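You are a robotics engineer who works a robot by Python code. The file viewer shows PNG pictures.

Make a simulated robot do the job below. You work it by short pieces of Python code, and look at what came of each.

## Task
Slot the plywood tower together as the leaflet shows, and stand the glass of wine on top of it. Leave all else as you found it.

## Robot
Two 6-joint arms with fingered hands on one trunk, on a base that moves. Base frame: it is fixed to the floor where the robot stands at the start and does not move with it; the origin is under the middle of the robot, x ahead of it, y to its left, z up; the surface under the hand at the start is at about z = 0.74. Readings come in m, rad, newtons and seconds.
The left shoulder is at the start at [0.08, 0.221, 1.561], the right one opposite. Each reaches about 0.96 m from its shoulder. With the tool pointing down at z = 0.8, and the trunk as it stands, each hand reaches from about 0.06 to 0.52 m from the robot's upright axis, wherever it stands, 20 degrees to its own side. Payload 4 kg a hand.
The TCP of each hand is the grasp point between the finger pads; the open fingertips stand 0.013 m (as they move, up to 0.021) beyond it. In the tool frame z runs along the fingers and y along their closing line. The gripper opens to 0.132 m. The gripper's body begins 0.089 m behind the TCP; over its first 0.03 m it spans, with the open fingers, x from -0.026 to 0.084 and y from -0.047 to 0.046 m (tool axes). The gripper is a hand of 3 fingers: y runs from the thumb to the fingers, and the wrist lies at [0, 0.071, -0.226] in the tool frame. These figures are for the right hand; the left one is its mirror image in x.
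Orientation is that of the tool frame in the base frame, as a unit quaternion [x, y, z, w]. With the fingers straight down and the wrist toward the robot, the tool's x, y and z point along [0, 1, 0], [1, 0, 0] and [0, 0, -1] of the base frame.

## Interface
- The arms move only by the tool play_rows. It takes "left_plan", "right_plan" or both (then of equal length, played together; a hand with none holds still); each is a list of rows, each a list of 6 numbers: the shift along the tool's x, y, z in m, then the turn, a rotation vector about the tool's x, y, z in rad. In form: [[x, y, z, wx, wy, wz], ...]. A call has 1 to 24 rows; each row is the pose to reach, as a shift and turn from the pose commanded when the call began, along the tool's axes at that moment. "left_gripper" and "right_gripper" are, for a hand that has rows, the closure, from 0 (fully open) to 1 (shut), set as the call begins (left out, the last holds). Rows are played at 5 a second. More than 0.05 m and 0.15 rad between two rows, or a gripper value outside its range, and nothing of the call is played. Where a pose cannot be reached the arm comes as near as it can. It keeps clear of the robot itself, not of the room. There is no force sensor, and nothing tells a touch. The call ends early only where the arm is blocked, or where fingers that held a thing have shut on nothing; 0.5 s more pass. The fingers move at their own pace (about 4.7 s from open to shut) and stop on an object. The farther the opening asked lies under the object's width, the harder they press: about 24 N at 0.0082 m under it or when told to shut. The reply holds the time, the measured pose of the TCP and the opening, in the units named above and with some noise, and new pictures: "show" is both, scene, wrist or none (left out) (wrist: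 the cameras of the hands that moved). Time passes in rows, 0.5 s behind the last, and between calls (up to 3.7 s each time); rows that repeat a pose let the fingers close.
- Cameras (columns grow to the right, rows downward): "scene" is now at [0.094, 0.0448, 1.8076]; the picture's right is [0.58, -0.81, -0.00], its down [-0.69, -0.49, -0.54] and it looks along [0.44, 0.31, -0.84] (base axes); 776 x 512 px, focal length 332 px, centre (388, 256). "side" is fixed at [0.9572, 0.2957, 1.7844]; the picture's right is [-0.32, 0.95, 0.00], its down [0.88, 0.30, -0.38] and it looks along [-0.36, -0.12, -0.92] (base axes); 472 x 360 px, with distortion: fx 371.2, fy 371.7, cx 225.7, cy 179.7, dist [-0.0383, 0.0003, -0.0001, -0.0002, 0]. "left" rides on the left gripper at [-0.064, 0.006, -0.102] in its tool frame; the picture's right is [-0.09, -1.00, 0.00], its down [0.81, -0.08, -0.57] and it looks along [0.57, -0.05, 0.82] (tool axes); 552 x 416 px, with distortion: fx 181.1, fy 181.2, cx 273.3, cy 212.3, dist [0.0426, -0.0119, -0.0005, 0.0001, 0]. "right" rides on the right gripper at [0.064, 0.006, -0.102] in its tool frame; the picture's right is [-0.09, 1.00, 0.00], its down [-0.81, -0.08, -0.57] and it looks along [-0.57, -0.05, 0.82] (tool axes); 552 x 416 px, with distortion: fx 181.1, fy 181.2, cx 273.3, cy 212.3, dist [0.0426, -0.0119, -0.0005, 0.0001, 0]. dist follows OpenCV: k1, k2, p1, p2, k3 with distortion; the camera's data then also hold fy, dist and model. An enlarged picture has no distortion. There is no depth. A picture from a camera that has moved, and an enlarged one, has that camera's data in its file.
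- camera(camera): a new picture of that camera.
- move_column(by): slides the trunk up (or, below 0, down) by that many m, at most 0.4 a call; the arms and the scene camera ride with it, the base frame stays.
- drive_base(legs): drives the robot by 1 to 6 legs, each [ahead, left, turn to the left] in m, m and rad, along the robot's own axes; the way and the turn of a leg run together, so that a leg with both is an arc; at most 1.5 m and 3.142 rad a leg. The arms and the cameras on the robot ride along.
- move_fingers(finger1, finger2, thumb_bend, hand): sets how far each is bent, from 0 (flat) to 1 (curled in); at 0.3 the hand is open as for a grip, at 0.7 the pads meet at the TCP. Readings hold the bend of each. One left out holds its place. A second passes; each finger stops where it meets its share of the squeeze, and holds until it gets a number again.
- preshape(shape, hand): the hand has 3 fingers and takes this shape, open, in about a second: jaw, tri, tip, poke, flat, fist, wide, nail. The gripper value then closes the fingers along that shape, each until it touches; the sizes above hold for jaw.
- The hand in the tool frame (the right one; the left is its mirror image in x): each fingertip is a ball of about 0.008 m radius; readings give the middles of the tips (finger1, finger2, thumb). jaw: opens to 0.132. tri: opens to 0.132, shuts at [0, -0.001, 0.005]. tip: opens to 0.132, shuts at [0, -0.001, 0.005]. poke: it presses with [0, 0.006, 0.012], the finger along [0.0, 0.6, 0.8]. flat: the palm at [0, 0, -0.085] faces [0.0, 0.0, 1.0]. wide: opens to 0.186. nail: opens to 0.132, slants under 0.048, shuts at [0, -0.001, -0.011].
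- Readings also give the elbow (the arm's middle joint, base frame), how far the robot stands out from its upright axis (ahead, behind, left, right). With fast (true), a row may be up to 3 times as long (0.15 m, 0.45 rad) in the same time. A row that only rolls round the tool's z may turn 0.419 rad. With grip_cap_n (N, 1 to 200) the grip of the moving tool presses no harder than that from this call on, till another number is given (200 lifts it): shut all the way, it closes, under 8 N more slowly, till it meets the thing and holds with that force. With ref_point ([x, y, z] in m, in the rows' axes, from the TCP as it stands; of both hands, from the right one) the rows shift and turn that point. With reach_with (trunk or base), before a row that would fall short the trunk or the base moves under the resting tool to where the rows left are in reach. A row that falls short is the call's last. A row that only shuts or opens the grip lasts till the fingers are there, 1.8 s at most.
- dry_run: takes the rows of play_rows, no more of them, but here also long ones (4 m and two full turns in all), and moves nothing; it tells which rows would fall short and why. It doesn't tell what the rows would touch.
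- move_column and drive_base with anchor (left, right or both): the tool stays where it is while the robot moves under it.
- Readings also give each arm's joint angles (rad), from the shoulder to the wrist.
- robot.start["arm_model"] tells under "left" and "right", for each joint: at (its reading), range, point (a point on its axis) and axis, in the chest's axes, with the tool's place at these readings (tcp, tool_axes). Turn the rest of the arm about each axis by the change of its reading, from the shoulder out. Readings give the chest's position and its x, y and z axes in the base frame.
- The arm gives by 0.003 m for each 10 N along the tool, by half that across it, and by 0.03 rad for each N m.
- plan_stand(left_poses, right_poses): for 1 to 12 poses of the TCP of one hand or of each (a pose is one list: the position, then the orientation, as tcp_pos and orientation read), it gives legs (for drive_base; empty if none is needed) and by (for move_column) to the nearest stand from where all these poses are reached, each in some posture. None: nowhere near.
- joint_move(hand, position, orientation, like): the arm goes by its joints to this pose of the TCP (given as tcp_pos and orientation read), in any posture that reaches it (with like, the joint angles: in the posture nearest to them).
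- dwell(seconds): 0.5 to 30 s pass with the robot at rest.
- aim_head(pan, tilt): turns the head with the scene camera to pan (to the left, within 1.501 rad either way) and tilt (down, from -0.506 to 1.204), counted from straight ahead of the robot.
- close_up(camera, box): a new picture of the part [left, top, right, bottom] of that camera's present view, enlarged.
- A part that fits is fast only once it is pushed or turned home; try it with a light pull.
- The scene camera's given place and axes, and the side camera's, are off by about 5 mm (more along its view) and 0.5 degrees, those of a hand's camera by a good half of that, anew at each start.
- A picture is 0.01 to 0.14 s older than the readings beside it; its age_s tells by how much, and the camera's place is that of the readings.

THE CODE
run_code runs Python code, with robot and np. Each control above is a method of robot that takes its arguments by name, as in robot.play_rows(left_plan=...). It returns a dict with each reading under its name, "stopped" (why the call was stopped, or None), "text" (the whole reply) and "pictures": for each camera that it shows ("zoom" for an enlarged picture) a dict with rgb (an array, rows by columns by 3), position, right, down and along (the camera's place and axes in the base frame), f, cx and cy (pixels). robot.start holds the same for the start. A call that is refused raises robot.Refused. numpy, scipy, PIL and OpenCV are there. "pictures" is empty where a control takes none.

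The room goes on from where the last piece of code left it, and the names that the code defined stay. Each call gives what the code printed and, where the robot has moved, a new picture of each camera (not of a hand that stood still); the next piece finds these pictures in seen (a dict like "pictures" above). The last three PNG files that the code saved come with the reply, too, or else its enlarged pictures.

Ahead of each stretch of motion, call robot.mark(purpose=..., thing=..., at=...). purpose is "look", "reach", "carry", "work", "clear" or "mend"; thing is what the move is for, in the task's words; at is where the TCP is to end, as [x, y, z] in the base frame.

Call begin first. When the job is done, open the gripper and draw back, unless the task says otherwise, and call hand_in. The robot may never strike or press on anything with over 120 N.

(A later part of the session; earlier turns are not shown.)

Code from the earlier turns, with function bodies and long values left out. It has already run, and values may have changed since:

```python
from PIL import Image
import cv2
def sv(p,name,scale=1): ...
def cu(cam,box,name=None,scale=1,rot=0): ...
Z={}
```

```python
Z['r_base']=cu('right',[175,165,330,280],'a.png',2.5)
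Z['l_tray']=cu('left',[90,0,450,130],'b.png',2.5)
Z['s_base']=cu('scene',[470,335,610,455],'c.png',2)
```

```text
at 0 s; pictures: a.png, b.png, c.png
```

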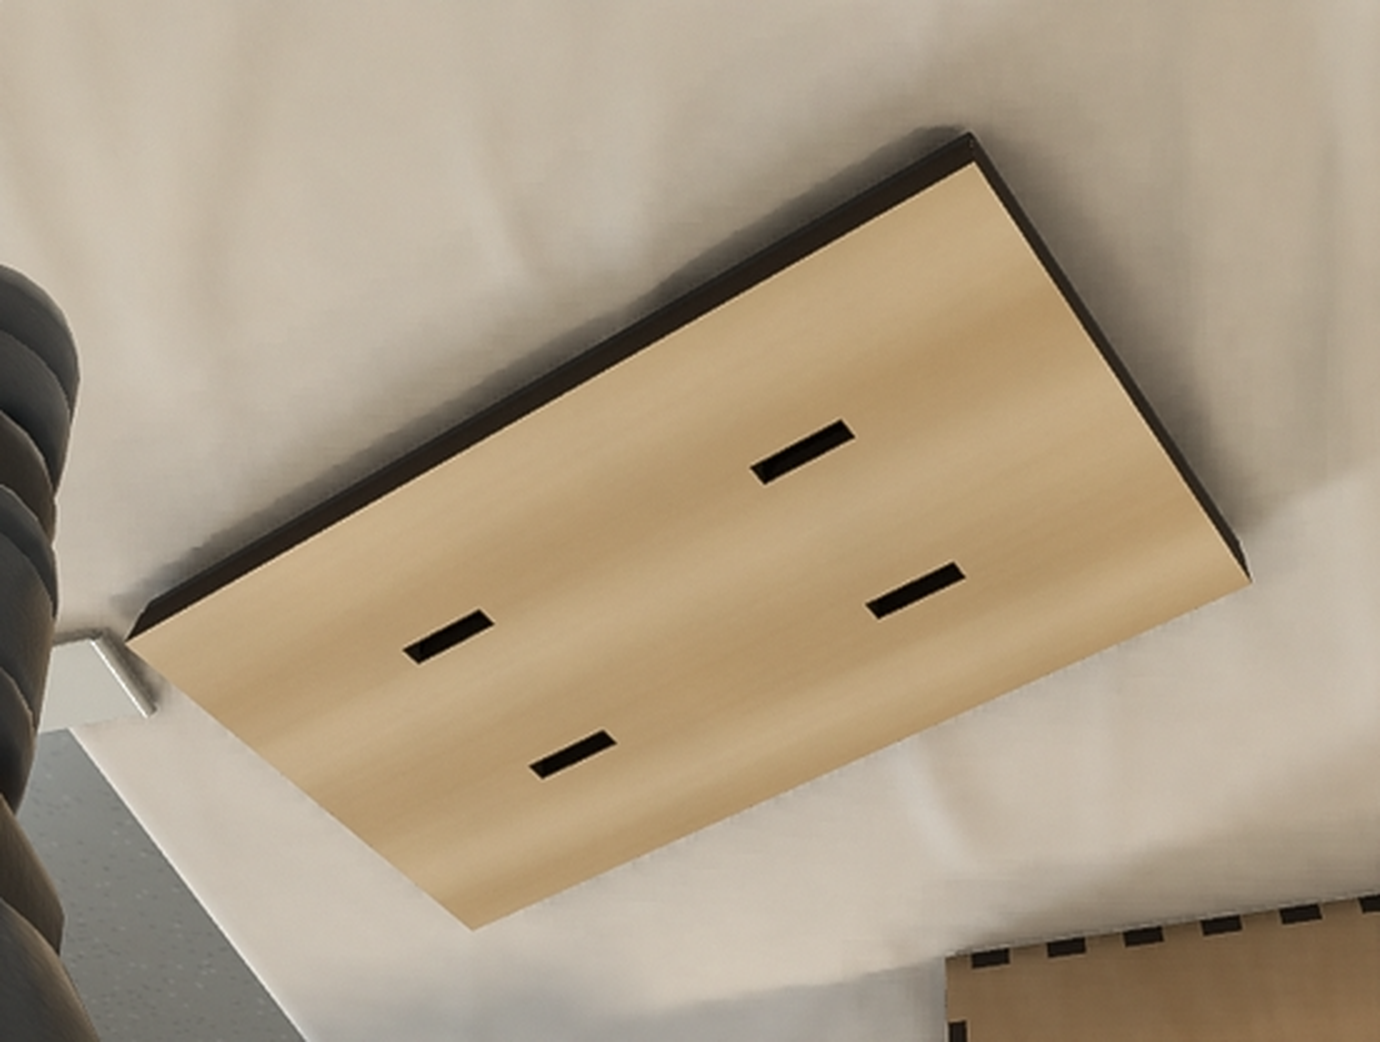

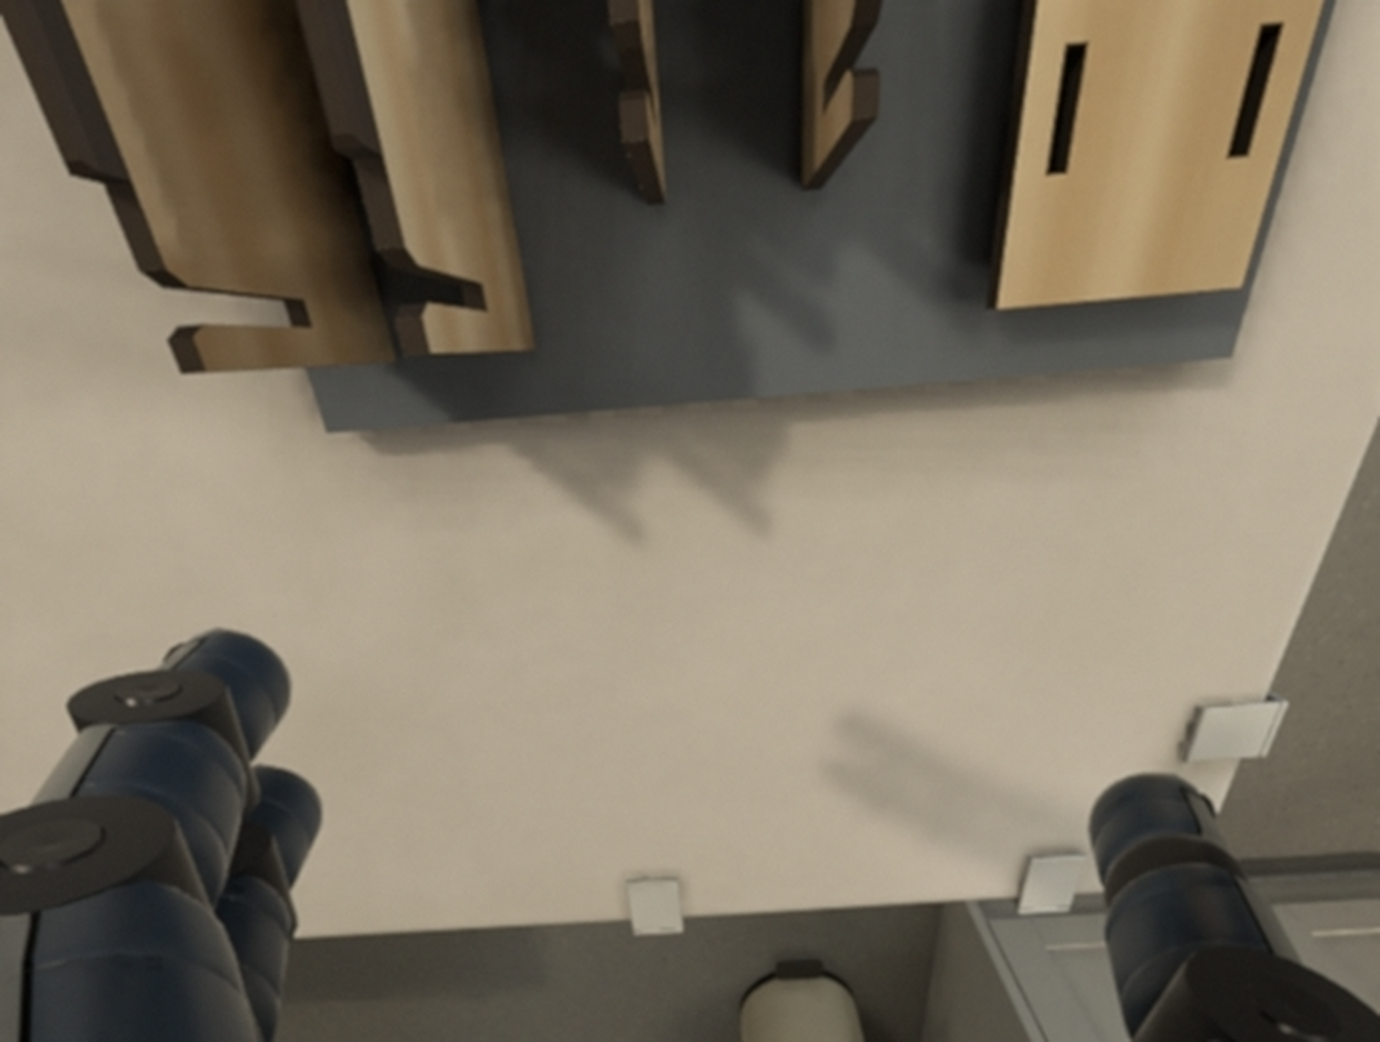

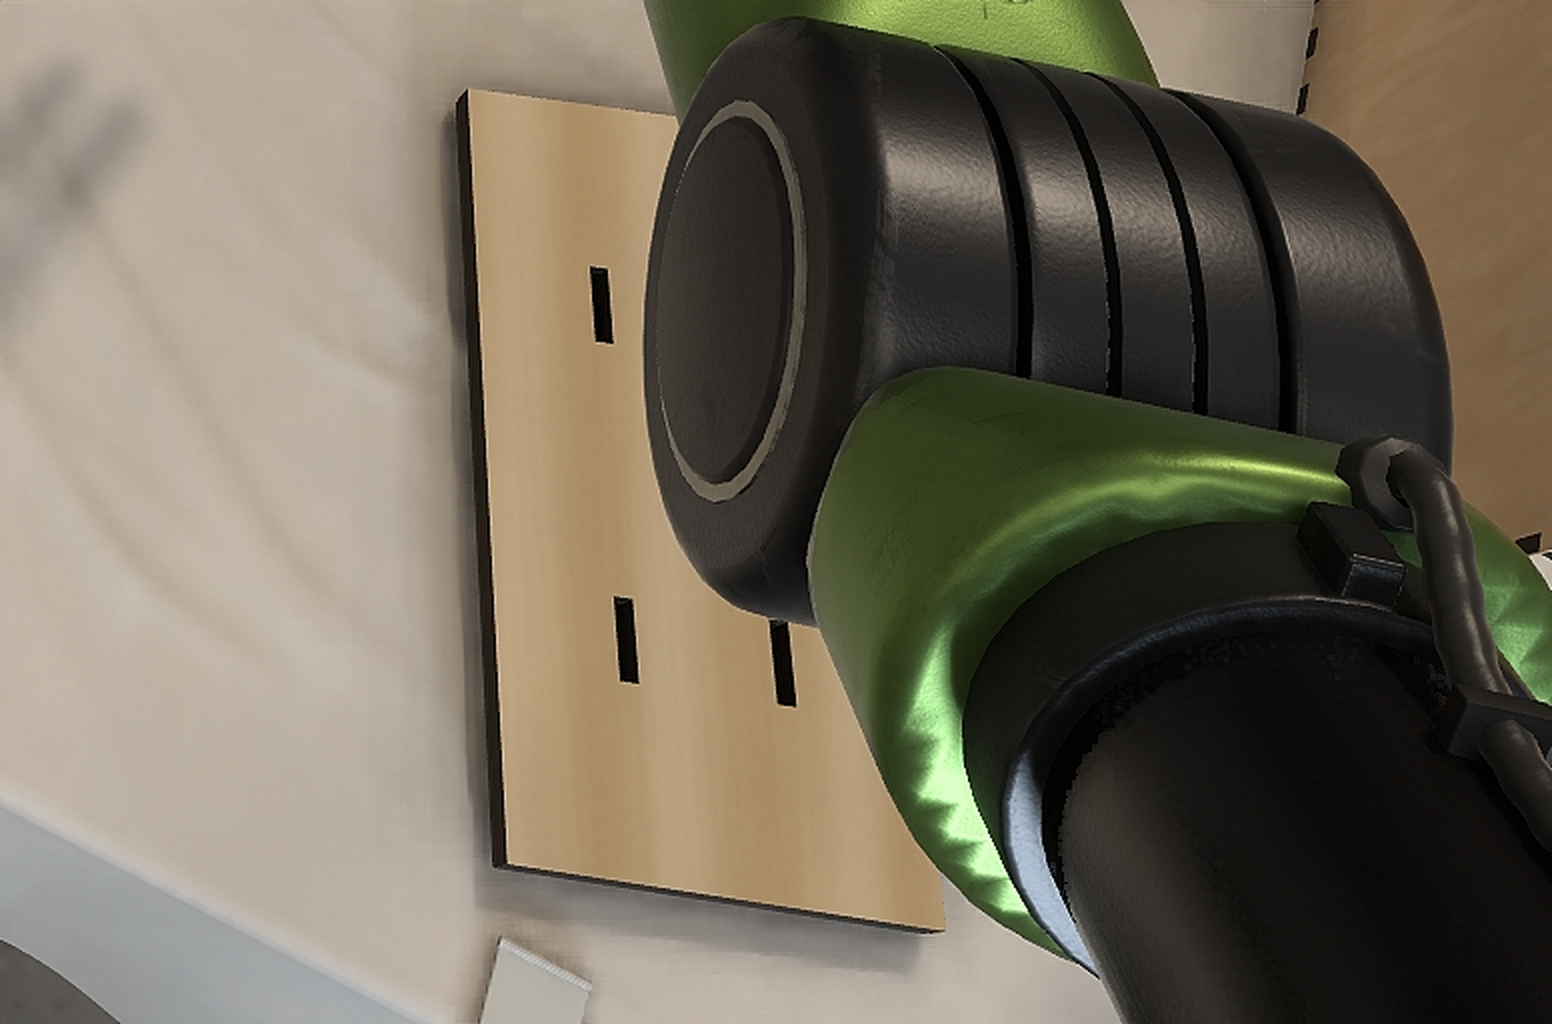

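```python
from scipy.spatial.transform import Rotation as Ro, Slerp
from scipy.optimize import least_squares
np.set_printoptions(precision=4,suppress=True,linewidth=160)
CAMOF={'s':'scene','d':'side','r':'right','l':'left'}
for k in Z: Z[k]['cam']=CAMOF[k[0]]
COR={c:np.zeros(6) for c in CAMOF.values()}
def campose(z,cor=None):
    R=np.stack([z['right'],z['down'],z['along']],1)
    U,_,Vt=np.linalg.svd(R); R=U@Vt
    c=(COR if cor is None else cor)[z['cam']]
    return np.array(z['position'])+R@c[:3], R@Ro.from_rotvec(c[3:]).as_matrix()
def proj(z,P,cor=None):
    p,R=campose(z,cor); Q=(np.atleast_2d(P)-p)@R
    return np.stack([z['f']*Q[:,0]/Q[:,2]+z['cx'],z['f']*Q[:,1]/Q[:,2]+z['cy']],1)
def ray(z,uv,cor=None):
    p,R=campose(z,cor); d=R@np.array([(uv[0]-z['cx'])/z['f'],(uv[1]-z['cy'])/z['f'],1]); return p,d/np.linalg.norm(d)
def onz(z,uv,h):
    p,d=ray(z,uv); return p+d*(h-p[2])/d[2]
def tri(obs):
    A=np.zeros((3,3));b=np.zeros(3)
    for z,uv in obs:
        p,d=ray(z,uv);M=np.eye(3)-np.outer(d,d);A+=M;b+=M@p
    return np.linalg.solve(A,b)
SC={'s_walls':2,'s_cross':2,'d_walls':3,'s_decks':2,'d_decks':3,'d_base':3,'r_base':2.5,'l_tray':2.5,'s_base':2}
O={
'L1_t+n':dict(s_walls=(476,113),d_walls=(1239,813),l_tray=(203,371)),
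'L1_t+f':dict(s_walls=(487,99),d_walls=(1238,841),l_tray=(181,373)),
'L1_t-n':dict(s_walls=(1115,374),d_walls=(192,655)),
'L1_t-f':dict(s_walls=(1124,358),d_walls=(187,680)),
'L2_t+n':dict(s_walls=(386,246),d_walls=(1244,572)),
'L2_t+f':dict(s_walls=(397,231),d_walls=(1243,599)),
'L2_t-n':dict(s_walls=(1037,517),d_walls=(219,417)),
'L2_t-f':dict(s_walls=(1046,501),d_walls=(215,443)),
'S1_t+n':dict(s_walls=(416,488),d_walls=(1021,372)),
'S1_t-n':dict(s_walls=(838,670),d_walls=(386,280)),
'S1_t-f':dict(s_walls=(847,654),d_walls=(382,305)),
'S2_t+n':dict(s_walls=(323,631),d_walls=(1029,155)),
'S2_t+f':dict(s_walls=(334,615),d_walls=(1027,181)),
'S2_t-n':dict(s_walls=(749,820),d_walls=(405,66)),
'S2_t-f':dict(s_walls=(758,803),d_walls=(402,90)),
'M++':dict(s_decks=(287,66),d_decks=(1295,657),l_tray=(998,309)),
'M+-':dict(s_decks=(860,334),d_decks=(686,569)),
'M--':dict(s_decks=(738,561),d_decks=(708,374)),
'M-+':dict(s_decks=(150,273),d_decks=(1302,457),l_tray=(1243,287)),
'T++':dict(s_decks=(1011,405),d_decks=(538,546)),
'T+-':dict(s_decks=(1419,596),d_decks=(153,491)),
'T--':dict(s_decks=(1313,843),d_decks=(187,299)),
'T-+':dict(s_decks=(892,636),d_decks=(562,352)),
'Y-+':dict(s_decks=(79,322),d_decks=(1339,454),l_tray=(1231,356)),
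'Y--':dict(s_decks=(1415,984),d_decks=(81,277)),
'B++':dict(r_base=(975,162),s_base=(469,90),d_base=(906,861)),
'B+-':dict(r_base=(1251,581),d_base=(358,934)),
'B--':dict(r_base=(473,930),s_base=(945,931),d_base=(336,89)),
'B-+':dict(r_base=(126,641),s_base=(507,864)),
'B++b':dict(r_base=(970,131),s_base=(456,102),d_base=(916,885)),
}
names=list(O)
P0=np.array([tri([(Z[k],np.array(v)/SC[k]) for k,v in O[n].items()]) for n in names])
cams=list(COR)
SIG={'scene':np.array([.004,.004,.007,.007,.007,.007]),'side':np.array([.004,.004,.007,.007,.007,.007]),'right':np.array([.002,.002,.004,.004,.004,.004]),'left':np.array([.002,.002,.004,.004,.004,.004])}
def res(x):
    cor={c:x[6*i:6*i+6] for i,c in enumerate(cams)};P=x[24:].reshape(-1,3);r=[]
    for n,p in zip(names,P):
        for k,v in O[n].items(): r+=list((proj(Z[k],p,cor)[0]-np.array(v)/SC[k])/0.6)
    for c in cams: r+=list(cor[c]/SIG[c])
    return np.array(r)
s=least_squares(res,np.r_[np.zeros(24),P0.ravel()],x_scale=0.01)
print(np.sqrt(np.mean(s.fun**2)),np.abs(s.fun).max())
for i,c in enumerate(cams): COR[c]=s.x[6*i:6*i+6].copy(); print(c,COR[c])
PT=dict(zip(names,s.x[24:].reshape(-1,3)))
for n in names: print(n,PT[n])
def dd(a,b):
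    d=PT[a]-PT[b]; print(a,b,round(np.linalg.norm(d),4),round(np.degrees(np.arctan2(d[1],d[0])),2))
for a,b in [('L1_t+n','L1_t-n'),('L2_t+n','L2_t-n'),('S1_t+n','S1_t-n'),('S2_t+n','S2_t-n'),('L2_t+f','L2_t+n'),('M++','M+-'),('M++','M-+'),('T++','T+-'),('T++','T-+'),('B++','B-+'),('B+-','B--'),('B++','B+-')]: dd(a,b)
```

```text
0.3513299493086012 1.1524157877060286
scene [ 0.0028  0.0018 -0.0044 -0.001   0.0039  0.0032]
side [ 0.0014 -0.0025  0.005   0.0061 -0.003  -0.0013]
right [-0.0004  0.0003 -0.0005 -0.0015  0.     -0.002 ]
left [-0.0014  0.0006  0.0026 -0.0013 -0.001   0.    ]
L1_t+n [0.558  0.5464 0.8832]
L1_t+f [0.5634 0.5473 0.8827]
L1_t-n [0.5905 0.3501 0.8819]
L1_t-f [0.5959 0.3507 0.8824]
L2_t+n [0.5086 0.5387 0.8823]
L2_t+f [0.5142 0.5394 0.8823]
L2_t-n [0.5411 0.3419 0.8826]
L2_t-f [0.5466 0.3427 0.8825]
S1_t+n [0.4649 0.4961 0.8524]
S1_t-n [0.4864 0.3683 0.852 ]
S1_t-f [0.4919 0.3691 0.8516]
S2_t+n [0.4159 0.488  0.8526]
S2_t+f [0.4216 0.489  0.852 ]
S2_t-n [0.4372 0.3605 0.8523]
S2_t-f [0.4427 0.3615 0.852 ]
M++ [0.3571 0.5139 0.7844]
M+- [0.3894 0.3172 0.7839]
M-- [0.3146 0.3049 0.7837]
M-+ [0.2824 0.5016 0.785 ]
T++ [0.3972 0.2681 0.7843]
T+- [0.4182 0.1405 0.7837]
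T-- [0.3433 0.1279 0.7838]
T-+ [0.3225 0.2559 0.7844]
Y-+ [0.2626 0.5183 0.7624]
Y-- [0.3331 0.0862 0.7617]
B++ [ 0.5798 -0.0724  0.7605]
B+- [ 0.6432 -0.1959  0.7603]
B-- [ 0.4136 -0.3146  0.7603]
B-+ [ 0.3499 -0.191   0.7592]
B++b [ 0.5796 -0.0722  0.7456]
L1_t+n L1_t-n 0.199 99.42
L2_t+n L2_t-n 0.1994 99.39
S1_t+n S1_t-n 0.1297 99.55
S2_t+n S2_t-n 0.1293 99.5
L2_t+f L2_t+n 0.0057 7.94
M++ M+- 0.1993 99.34
M++ M-+ 0.0757 9.3
T++ T+- 0.1293 99.34
T++ T-+ 0.0757 9.26
B++ B-+ 0.2586 27.28
B+- B-- 0.2585 27.33
B++ B+- 0.1388 117.21
at 0 s; pictures: none, as the robot has not moved
```

```python
from PIL import ImageDraw
def rect(z,o,eu,ev,ur,vr,res=0.00015,grid=0.01,gain=1.3):
    us=np.arange(ur[0],ur[1],res);vs=np.arange(vr[1],vr[0],-res)
    U,V=np.meshgrid(us,vs);P=o+U.reshape(-1,1)*eu+V.reshape(-1,1)*ev
    uv=(proj(z,P)-0.5).astype(np.float32)
    im=cv2.remap(z['rgb'],uv[:,0].reshape(U.shape),uv[:,1].reshape(U.shape),cv2.INTER_CUBIC)
    im=(255*np.clip(im/255.*gain,0,1)**0.7).astype(np.uint8)
    im=Image.fromarray(im);d=ImageDraw.Draw(im)
    if grid:
        for u in np.arange(np.ceil(ur[0]/grid),ur[1]/grid)*grid:
            x=(u-ur[0])/res; d.text((x+2,0),'%d'%round(u*1000),fill=(0,255,255))
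            for v in np.arange(np.ceil(vr[0]/grid),vr[1]/grid)*grid:
                y=(vr[1]-v)/res; d.line([x-3,y,x+3,y],fill=(0,255,255)); d.line([x,y-3,x,y+3],fill=(0,255,255)); d.text((0,y),'%d'%round(v*1000),fill=(0,255,255))
    return im
def stack(ims,name,horiz=False):
    if horiz:
        o=Image.new('RGB',(sum(i.width for i in ims),max(i.height for i in ims)));x=0
        for i in ims: o.paste(i,(x,0));x+=i.width
    else:
        o=Image.new('RGB',(max(i.width for i in ims),sum(i.height for i in ims)));y=0
        for i in ims: o.paste(i,(0,y));y+=i.height
    o.save(name)
ez=np.array([0,0,1.])
def ed(a): a=np.radians(a); return np.array([np.cos(a),np.sin(a),0])
stack([rect(Z['s_walls'],(PT['L2_t+n']+PT['L2_t-n'])/2,-ed(99.4),ez,(-.11,.11),(-.135,.02))],'a.png')
stack([rect(Z['s_walls'],(PT['S2_t+n']+PT['S2_t-n'])/2,-ed(99.4),ez,(-.075,.075),(-.105,.02),0.00012)],'b.png')
cM=sum(PT[k] for k in ['M++','M+-','M--','M-+'])/4;cB=sum(PT[k] for k in ['B++','B+-','B--','B-+'])/4;cT=sum(PT[k] for k in ['T++','T+-','T--','T-+'])/4
stack([rect(Z['s_decks'],cM,-ed(99.35),ed(9.35),(-.11,.11),(-.045,.045)),rect(Z['r_base'],cB,ed(27.3),ed(117.3),(-.11,.11),(-.04,.04))],'c.png')
print(cM,cB,cT)
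```

```text
[0.3359 0.4094 0.7842] [ 0.4966 -0.1935  0.7601] [0.3703 0.1981 0.784 ]
at 0 s; pictures: a.png, b.png, c.png
```

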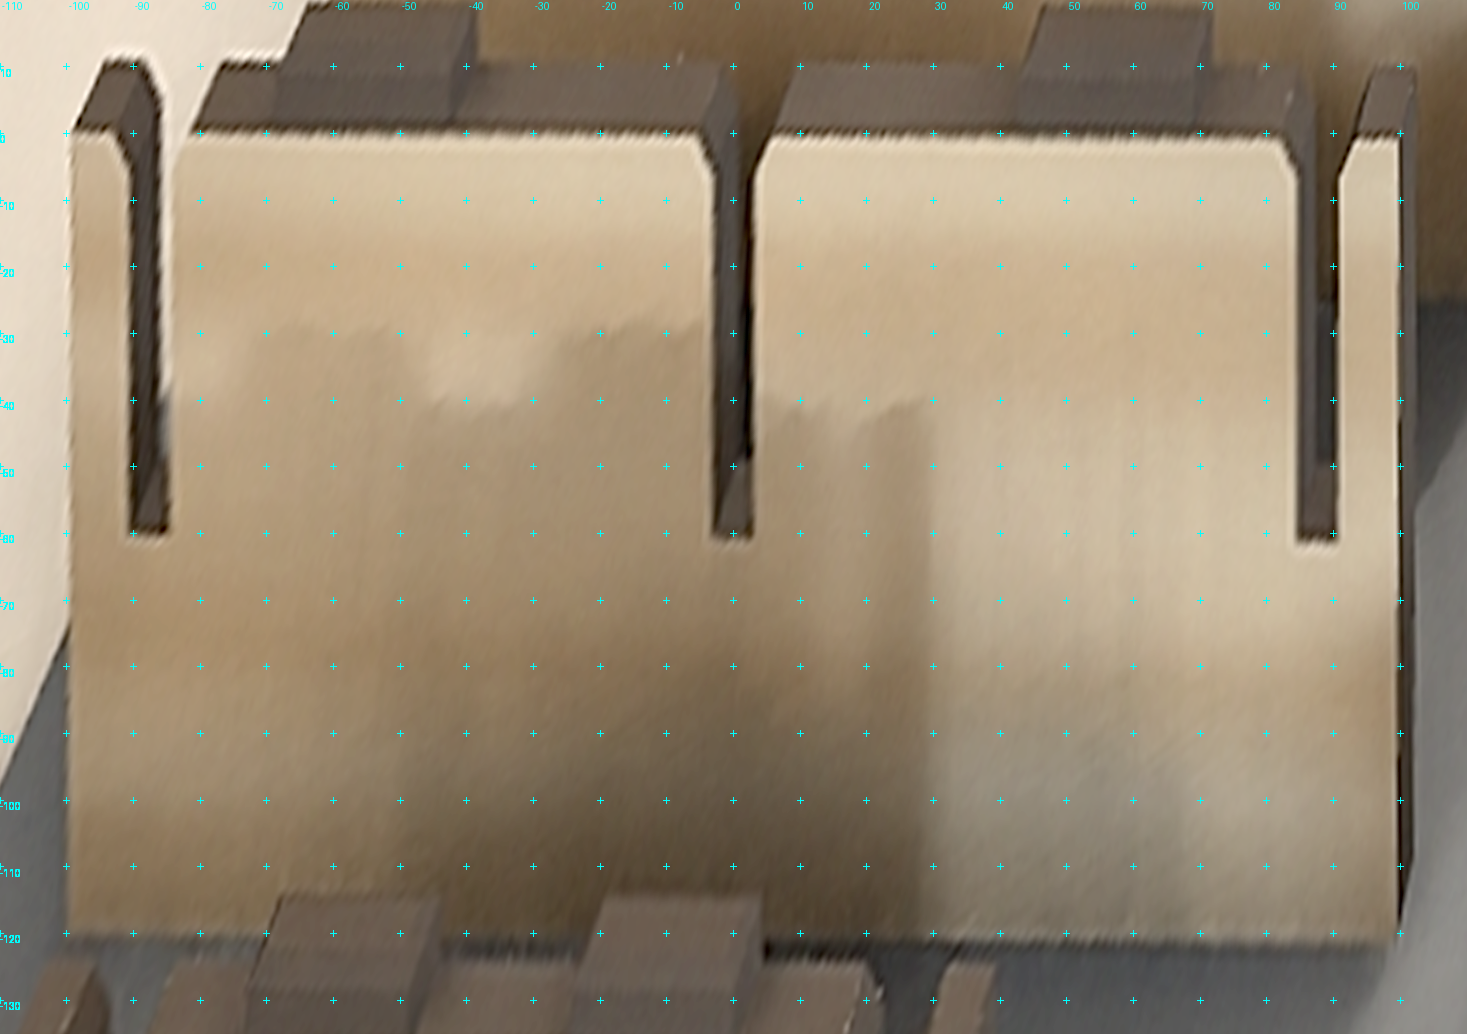

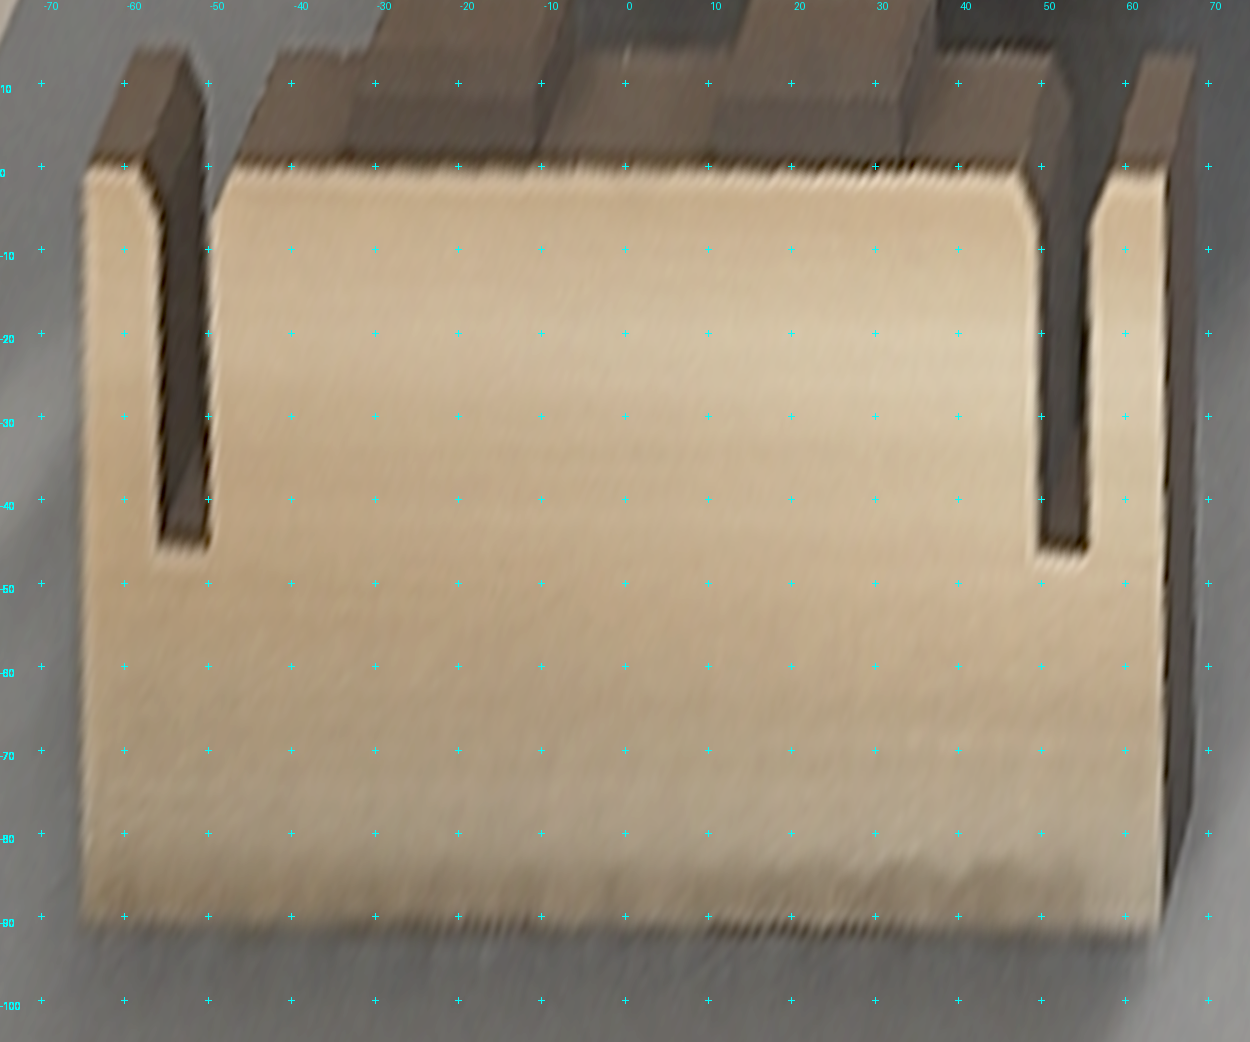

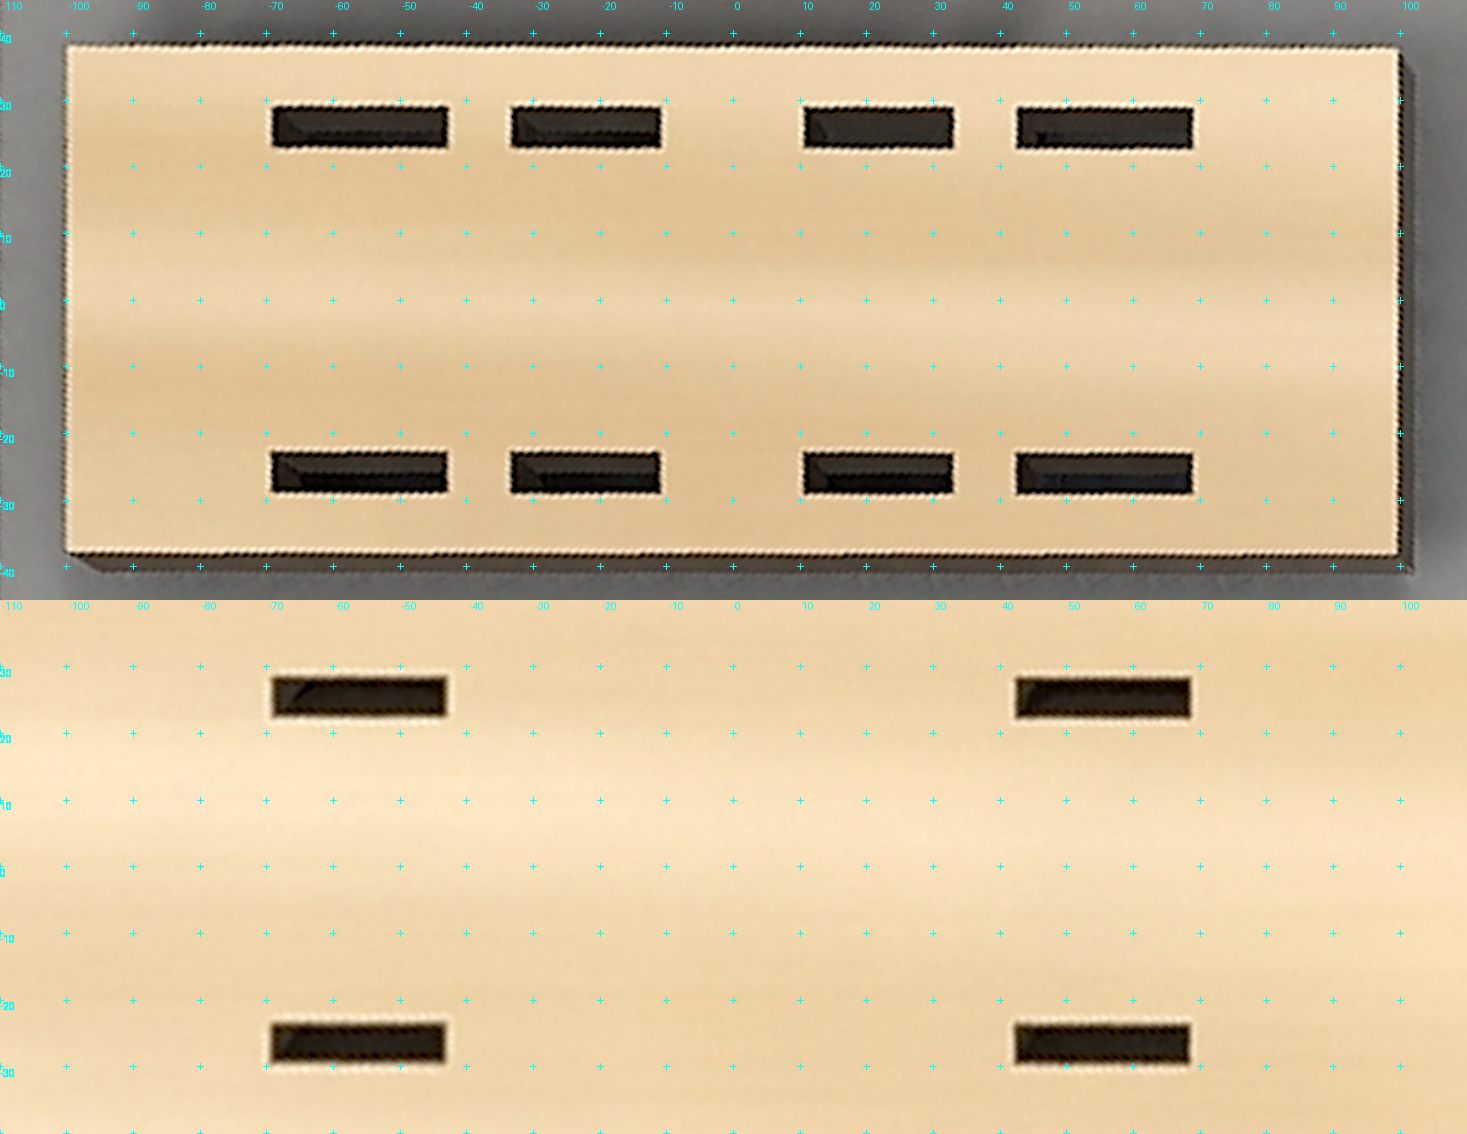

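```python
AM=robot.start['arm_model']
CH0=np.array(robot.start['chest position']);CHR=np.array(robot.start['chest axes']).T
def orth(R):
    U,_,Vt=np.linalg.svd(R); return U@Vt
CHR=orth(CHR)
def rod(a,t):
    K=np.array([[0,-a[2],a[1]],[a[2],0,-a[0]],[-a[1],a[0],0]]);return np.eye(3)+np.sin(t)*K+(1-np.cos(t))*K@K
def fk(h,q,ch=None,pts=False):
    m=AM[h];R=np.eye(3);t=np.zeros(3);J=[]
    if ch is None: ch=CH0
    for i in range(7):
        a=np.array(m['axis'][i]);p=np.array(m['point'][i]);J.append(ch+CHR@(R@p+t))
        if not a.any(): continue
        Ri=rod(a/np.linalg.norm(a),q[i]-m['at'][i]);t=R@(p-Ri@p)+t;R=R@Ri
    P=ch+CHR@(R@np.array(m['tcp'])+t);RR=CHR@R@orth(np.array(m['tool_axes']).T)
    return (P,RR,J) if pts else (P,RR)
IDX=[0,1,3,4,5,6]
def ik(h,P,R,q0,ch=None,lim=False):
    rg=np.array(AM[h]['range'])[IDX]
    def f(x):
        q=np.zeros(7);q[IDX]=x;p,r=fk(h,q,ch);return np.r_[p-P,0.3*Ro.from_matrix(r@R.T).as_rotvec()]
    x0=np.array(q0)[IDX]
    s=least_squares(f,np.clip(x0,rg[:,0]+1e-4,rg[:,1]-1e-4),bounds=(rg[:,0],rg[:,1])) if lim else least_squares(f,x0,method='lm')
    q=np.zeros(7);q[IDX]=s.x
    return q,np.linalg.norm(s.fun),np.min(np.minimum(s.x-rg[:,0],rg[:,1]-s.x))
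def Rd(yaw):
    y=ed(yaw);z=-ez;return np.stack([np.cross(y,z),y,z],1)
Q0={h:np.array(AM[h]['at']) for h in AM}
print(fk('left',Q0['left']))
for dz in [0,-0.1,-0.2]:
    ch=CH0+[0,0,dz];print('dz',dz)
    for h in ['left','right']:
        for nm,P,yaws in [('L1',[.577,.448,.865],[9.4,189.4]),('L1up',[.577,.448,1.0],[9.4]),('S2',[.43,.425,.835],[9.4,189.4]),('M',[.336,.41,.78],[9.4,189.4]),('C',[.59,.21,.865],[99.4,-80.6,9.4]),('B',[.497,-.193,.865],[-62.7,117.3,27.3,-152.7]),('B2',[.497,-.193,1.0],[-62.7,117.3,27.3])]:
            for yw in yaws:
                q0=Q0[h].copy()
                q=q0
                for a in np.linspace(0,1,8)[1:]:
                    q,e,m=ik(h,fk(h,Q0[h],ch)[0]*(1-a)+a*np.array(P),Rd(yw*a),q,ch)
                print(h,nm,yw,q.round(2),'err %.3f margin %.2f'%(e,m), 'OK' if e<1e-3 and m>0 else '')
```

```text
K
left S2 189.4 [ 0.6  -0.05  0.    1.36  0.43 -0.71  2.46] err 0.000 margin 0.54 OK
left M 9.4 [ 0.55  0.16  0.    0.93 -0.25 -1.75 -0.35] err 0.000 margin 0.26 OK
left M 189.4 [ 0.76 -0.19  0.    1.33  0.66 -0.63  2.1 ] err 0.000 margin 0.90 OK
left C 99.4 [ 0.12  0.43  0.    0.82  0.73 -1.3   1.39] err 0.000 margin 0.71 OK
left C -80.6 [-0.15  0.56  0.    0.6  -0.66 -1.45 -1.07] err 0.000 margin 0.56 OK
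left C 9.4 [ 0.    0.78  0.    0.21  0.1  -1.65  0.13] err 0.021 margin 0.18 
left B -62.7 [-0.81  0.83  0.    0.21 -0.18 -1.59 -0.23] err 0.069 margin 0.18 
left B 117.3 [-0.74  0.51  0.    0.68  0.43 -0.57  2.49] err 0.000 margin 0.51 OK
left B 27.3 [-0.67  0.8   0.    0.21  0.64 -1.31  0.88] err 0.043 margin 0.18 
left B -152.7 [-0.9   0.78  0.    0.21 -0.84 -0.99 -1.29] err 0.015 margin 0.18 
left B2 -62.7 [-0.81  1.    0.    0.21 -0.19 -1.86 -0.27] err 0.012 margin 0.15 
left B2 117.3 [-0.74  0.39  0.    1.29  0.27 -1.03  2.72] err 0.000 margin 0.28 OK
left B2 27.3 [-0.67  0.73  0.    0.71  0.64 -1.74  1.16] err 0.000 margin 0.27 OK
right L1 9.4 [-0.89  0.94  0.    0.21  0.44 -1.31  0.56] err 0.232 margin 0.18 
right L1 189.4 [-0.98  0.89  0.    0.21 -0.92 -0.54 -1.64] err 0.173 margin 0.18 
right L1up 9.4 [-0.88  1.08  0.    0.21  0.44 -1.49  0.63] err 0.182 margin 0.18 
right S2 9.4 [-1.01  0.86  0.    0.21  0.51 -1.29  0.64] err 0.171 margin 0.18 
right S2 189.4 [-1.14  0.81  0.    0.21 -0.94 -0.65 -1.49] err 0.120 margin 0.18 
right M 9.4 [-1.12  0.78  0.    0.21  0.56 -1.21  0.68] err 0.159 margin 0.18 
right M 189.4 [-1.26  0.73  0.    0.21 -0.99 -0.68 -1.32] err 0.119 margin 0.18 
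right C 99.4 [-0.78  0.86  0.    0.21 -0.55 -1.34 -0.75] err 0.106 margin 0.18 
right C -80.6 [-0.62  0.81  0.    0.21  0.88 -0.8   1.45] err 0.061 margin 0.18 
right C 9.4 [-0.66  0.87  0.    0.21  0.31 -1.49  0.4 ] err 0.120 margin 0.18 
right B -62.7 [ 0.08  0.24  0.    1.1   0.59 -1.72  1.  ] err 0.000 margin 0.28 OK
right B 117.3 [-0.23  0.08  0.    1.31 -0.71 -1.28 -1.64] err 0.000 margin 0.73 OK
right B 27.3 [-0.13  0.36  0.    0.93 -0.24 -1.95 -0.36] err 0.000 margin 0.06 OK
right B -152.7 [ 0.01 -0.04  0.    1.44  0.43 -0.81  2.45] err 0.000 margin 0.55 OK
right B2 -62.7 [ 0.08  0.19  0.    1.57  0.67 -2.06  1.25] err 0.000 margin -0.06 
right B2 117.3 [-0.23  0.04  0.    1.75 -0.67 -1.59 -1.9 ] err 0.000 margin 0.42 OK
right B2 27.3 [-0.13  0.28  0.    1.44 -0.32 -2.37 -0.51] err 0.000 margin -0.36 
dz -0.1
left L1 9.4 [ 0.4   0.85  0.    0.37 -0.16 -1.91 -0.23] err 0.000 margin 0.10 OK
left L1 189.4 [ 0.47  0.27  0.    1.36  0.24 -0.97  2.77] err 0.000 margin 0.23 OK
left L1up 9.4 [ 0.4   0.71  0.    1.05 -0.23 -2.43 -0.36] err 0.000 margin -0.42 
left S2 9.4 [ 0.48  0.26  0.    1.29 -0.25 -2.2  -0.39] err 0.000 margin -0.20 
left S2 189.4 [ 0.6  -0.11  0.    1.72  0.33 -0.99  2.61] err 0.000 margin 0.39 OK
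left M 9.4 [ 0.55  0.03  0.    1.41 -0.28 -2.09 -0.45] err 0.000 margin -0.08 
left M 189.4 [ 0.76 -0.3   0.    1.73  0.49 -0.89  2.34] err 0.000 margin 0.66 OK
left C 99.4 [ 0.12  0.34  0.    1.26  0.7  -1.56  1.62] err 0.000 margin 0.44 OK
left C -80.6 [-0.15  0.42  0.    1.14 -0.67 -1.76 -1.32] err 0.000 margin 0.25 OK
left C 9.4 [ 0.    0.61  0.    0.82  0.12 -2.12  0.19] err 0.000 margin -0.11 
left B -62.7 [-0.81  0.95  0.    0.21 -0.18 -1.79 -0.26] err 0.025 margin 0.18 
left B 117.3 [-0.74  0.39  0.    1.18  0.28 -0.92  2.69] err 0.000 margin 0.31 OK
left B 27.3 [-0.67  0.81  0.    0.45  0.63 -1.59  1.05] err 0.000 margin 0.41 OK
left B -152.7 [-0.9   0.57  0.    0.9  -0.7  -1.36 -1.65] err 0.000 margin 0.64 OK
left B2 -62.7 [-0.81  0.87  0.    0.74 -0.24 -2.28 -0.37] err 0.000 margin -0.27 
left B2 117.3 [-0.74  0.42  0.    1.53  0.24 -1.29  2.8 ] err 0.000 margin 0.20 OK
left B2 27.3 [-0.67  0.7   0.    1.06  0.7  -1.99  1.36] err 0.000 margin 0.02 OK
right L1 9.4 [-0.88  1.04  0.    0.21  0.44 -1.45  0.61] err 0.193 margin 0.18 
right L1 189.4 [-0.98  0.99  0.    0.21 -0.79 -0.64 -1.8 ] err 0.127 margin 0.18 
right L1up 9.4 [-0.88  1.2   0.    0.21  0.44 -1.63  0.68] err 0.155 margin 0.18 
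right S2 9.4 [-1.01  0.97  0.    0.21  0.5  -1.45  0.71] err 0.127 margin 0.18 
right S2 189.4 [-1.15  0.93  0.    0.21 -0.82 -0.77 -1.66] err 0.069 margin 0.18 
right M 9.4 [-1.11  0.88  0.    0.21  0.55 -1.36  0.75] err 0.108 margin 0.18 
right M 189.4 [-1.27  0.84  0.    0.21 -0.87 -0.8  -1.48] err 0.061 margin 0.18 
right C 99.4 [-0.78  0.98  0.    0.21 -0.55 -1.51 -0.82] err 0.062 margin 0.18 
right C -80.6 [-0.61  0.94  0.    0.21  0.79 -0.95  1.61] err 0.012 margin 0.18 
right C 9.4 [-0.65  0.99  0.    0.21  0.31 -1.67  0.44] err 0.078 margin 0.18 
right B -62.7 [ 0.08  0.19  0.    1.47  0.64 -1.98  1.18] err 0.000 margin 0.02 OK
right B 117.3 [-0.23  0.04  0.    1.65 -0.68 -1.51 -1.83] err 0.000 margin 0.50 OK
right B 27.3 [-0.13  0.28  0.    1.34 -0.29 -2.27 -0.46] err 0.000 margin -0.26 
right B -152.7 [ 0.01 -0.07  0.    1.77  0.35 -1.09  2.59] err 0.000 margin 0.41 OK
right B2 -62.7 [ 0.08  0.25  0.    1.79  0.8  -2.27  1.48] err 0.000 margin -0.26 
right B2 117.3 [-0.23  0.11  0.    1.97 -0.7  -1.81 -2.08] err 0.000 margin 0.20 OK
right B2 27.3 [-0.13  0.33  0.    1.67 -0.46 -2.62 -0.68] err 0.000 margin -0.61 
dz -0.2
left L1 9.4 [ 0.4   0.71  0.    0.95 -0.21 -2.33 -0.33] err 0.000 margin -0.32 
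left L1 189.4 [ 0.47  0.29  0.    1.62  0.2  -1.24  2.84] err 0.000 margin 0.16 OK
left L1up 9.4 [ 0.4   0.77  0.    1.22 -0.33 -2.66 -0.48] err 0.000 margin -0.65 
left S2 9.4 [ 0.48  0.26  0.    1.58 -0.33 -2.48 -0.5 ] err 0.000 margin -0.48 
left S2 189.4 [ 0.6  -0.09  0.    1.99  0.29 -1.27  2.71] err 0.000 margin 0.29 OK
left M 9.4 [ 0.55  0.01  0.    1.73 -0.36 -2.37 -0.56] err 0.000 margin -0.36 
left M 189.4 [ 0.76 -0.33  0.    2.05  0.41 -1.14  2.48] err 0.000 margin 0.52 OK
left C 99.4 [ 0.12  0.35  0.    1.53  0.72 -1.78  1.81] err 0.000 margin 0.23 OK
left C -80.6 [-0.15  0.42  0.    1.42 -0.73 -1.98 -1.51] err 0.000 margin 0.02 OK
left C 9.4 [ 0.    0.58  0.    1.17  0.16 -2.43  0.25] err 0.000 margin -0.43 
left B -62.7 [-0.81  0.9   0.    0.58 -0.22 -2.15 -0.34] err 0.000 margin -0.15 
left B 117.3 [-0.74  0.4   0.    1.45  0.24 -1.2   2.77] err 0.000 margin 0.23 OK
left B 27.3 [-0.67  0.69  0.    0.97  0.67 -1.91  1.3 ] err 0.000 margin 0.09 OK
left B -152.7 [-0.9   0.55  0.    1.23 -0.68 -1.6  -1.85] err 0.000 margin 0.41 OK
left B2 -62.7 [-0.81  0.9   0.    0.98 -0.32 -2.53 -0.48] err 0.000 margin -0.53 
left B2 117.3 [-0.74  0.53  0.    1.67  0.23 -1.53  2.85] err 0.000 margin 0.15 OK
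left B2 27.3 [-0.67  0.76  0.    1.24  0.79 -2.17  1.55] err 0.000 margin -0.16 
right L1 9.4 [-0.88  1.16  0.    0.21  0.44 -1.59  0.66] err 0.164 margin 0.18 
right L1 189.4 [-0.99  1.11  0.    0.21 -0.69 -0.77 -1.94] err 0.092 margin 0.18 
right L1up 9.4 [-0.88  1.31  0.    0.21  0.46 -1.77  0.74] err 0.138 margin 0.18 
right S2 9.4 [-1.01  1.09  0.    0.21  0.5  -1.61  0.78] err 0.092 margin 0.18 
right S2 189.4 [-1.15  1.05  0.    0.21 -0.72 -0.92 -1.8 ] err 0.030 margin 0.18 
right M 9.4 [-1.1   1.    0.    0.21  0.54 -1.53  0.82] err 0.067 margin 0.18 
right M 189.4 [-1.28  0.96  0.    0.21 -0.77 -0.96 -1.64] err 0.015 margin 0.18 
right C 99.4 [-0.79  1.1   0.    0.21 -0.55 -1.68 -0.9 ] err 0.029 margin 0.18 
right C -80.6 [-0.61  0.79  0.    0.8   0.65 -1.3   1.93] err 0.000 margin 0.70 OK
right C 9.4 [-0.65  1.11  0.    0.21  0.32 -1.85  0.49] err 0.045 margin 0.16 
right B -62.7 [ 0.08  0.22  0.    1.72  0.75 -2.2   1.39] err 0.000 margin -0.20 
right B 117.3 [-0.23  0.08  0.    1.9  -0.68 -1.73 -2.02] err 0.000 margin 0.27 OK
right B 27.3 [-0.13  0.31  0.    1.6  -0.4  -2.54 -0.6 ] err 0.000 margin -0.53 
right B -152.7 [ 0.01 -0.03  0.    2.02  0.31 -1.37  2.69] err 0.000 margin 0.31 OK
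right B2 -62.7 [ 0.08  0.37  0.    1.93  1.01 -2.44  1.78] err 0.000 margin -0.43 
right B2 117.3 [-0.23  0.25  0.    2.12 -0.77 -2.03 -2.29] err 0.000 margin -0.02 
right B2 27.3 [-0.13  0.45  0.    1.81 -0.81 -2.83 -1.06] err 0.000 margin -0.82
at 0 s; pictures: none, as the robot has not moved
```

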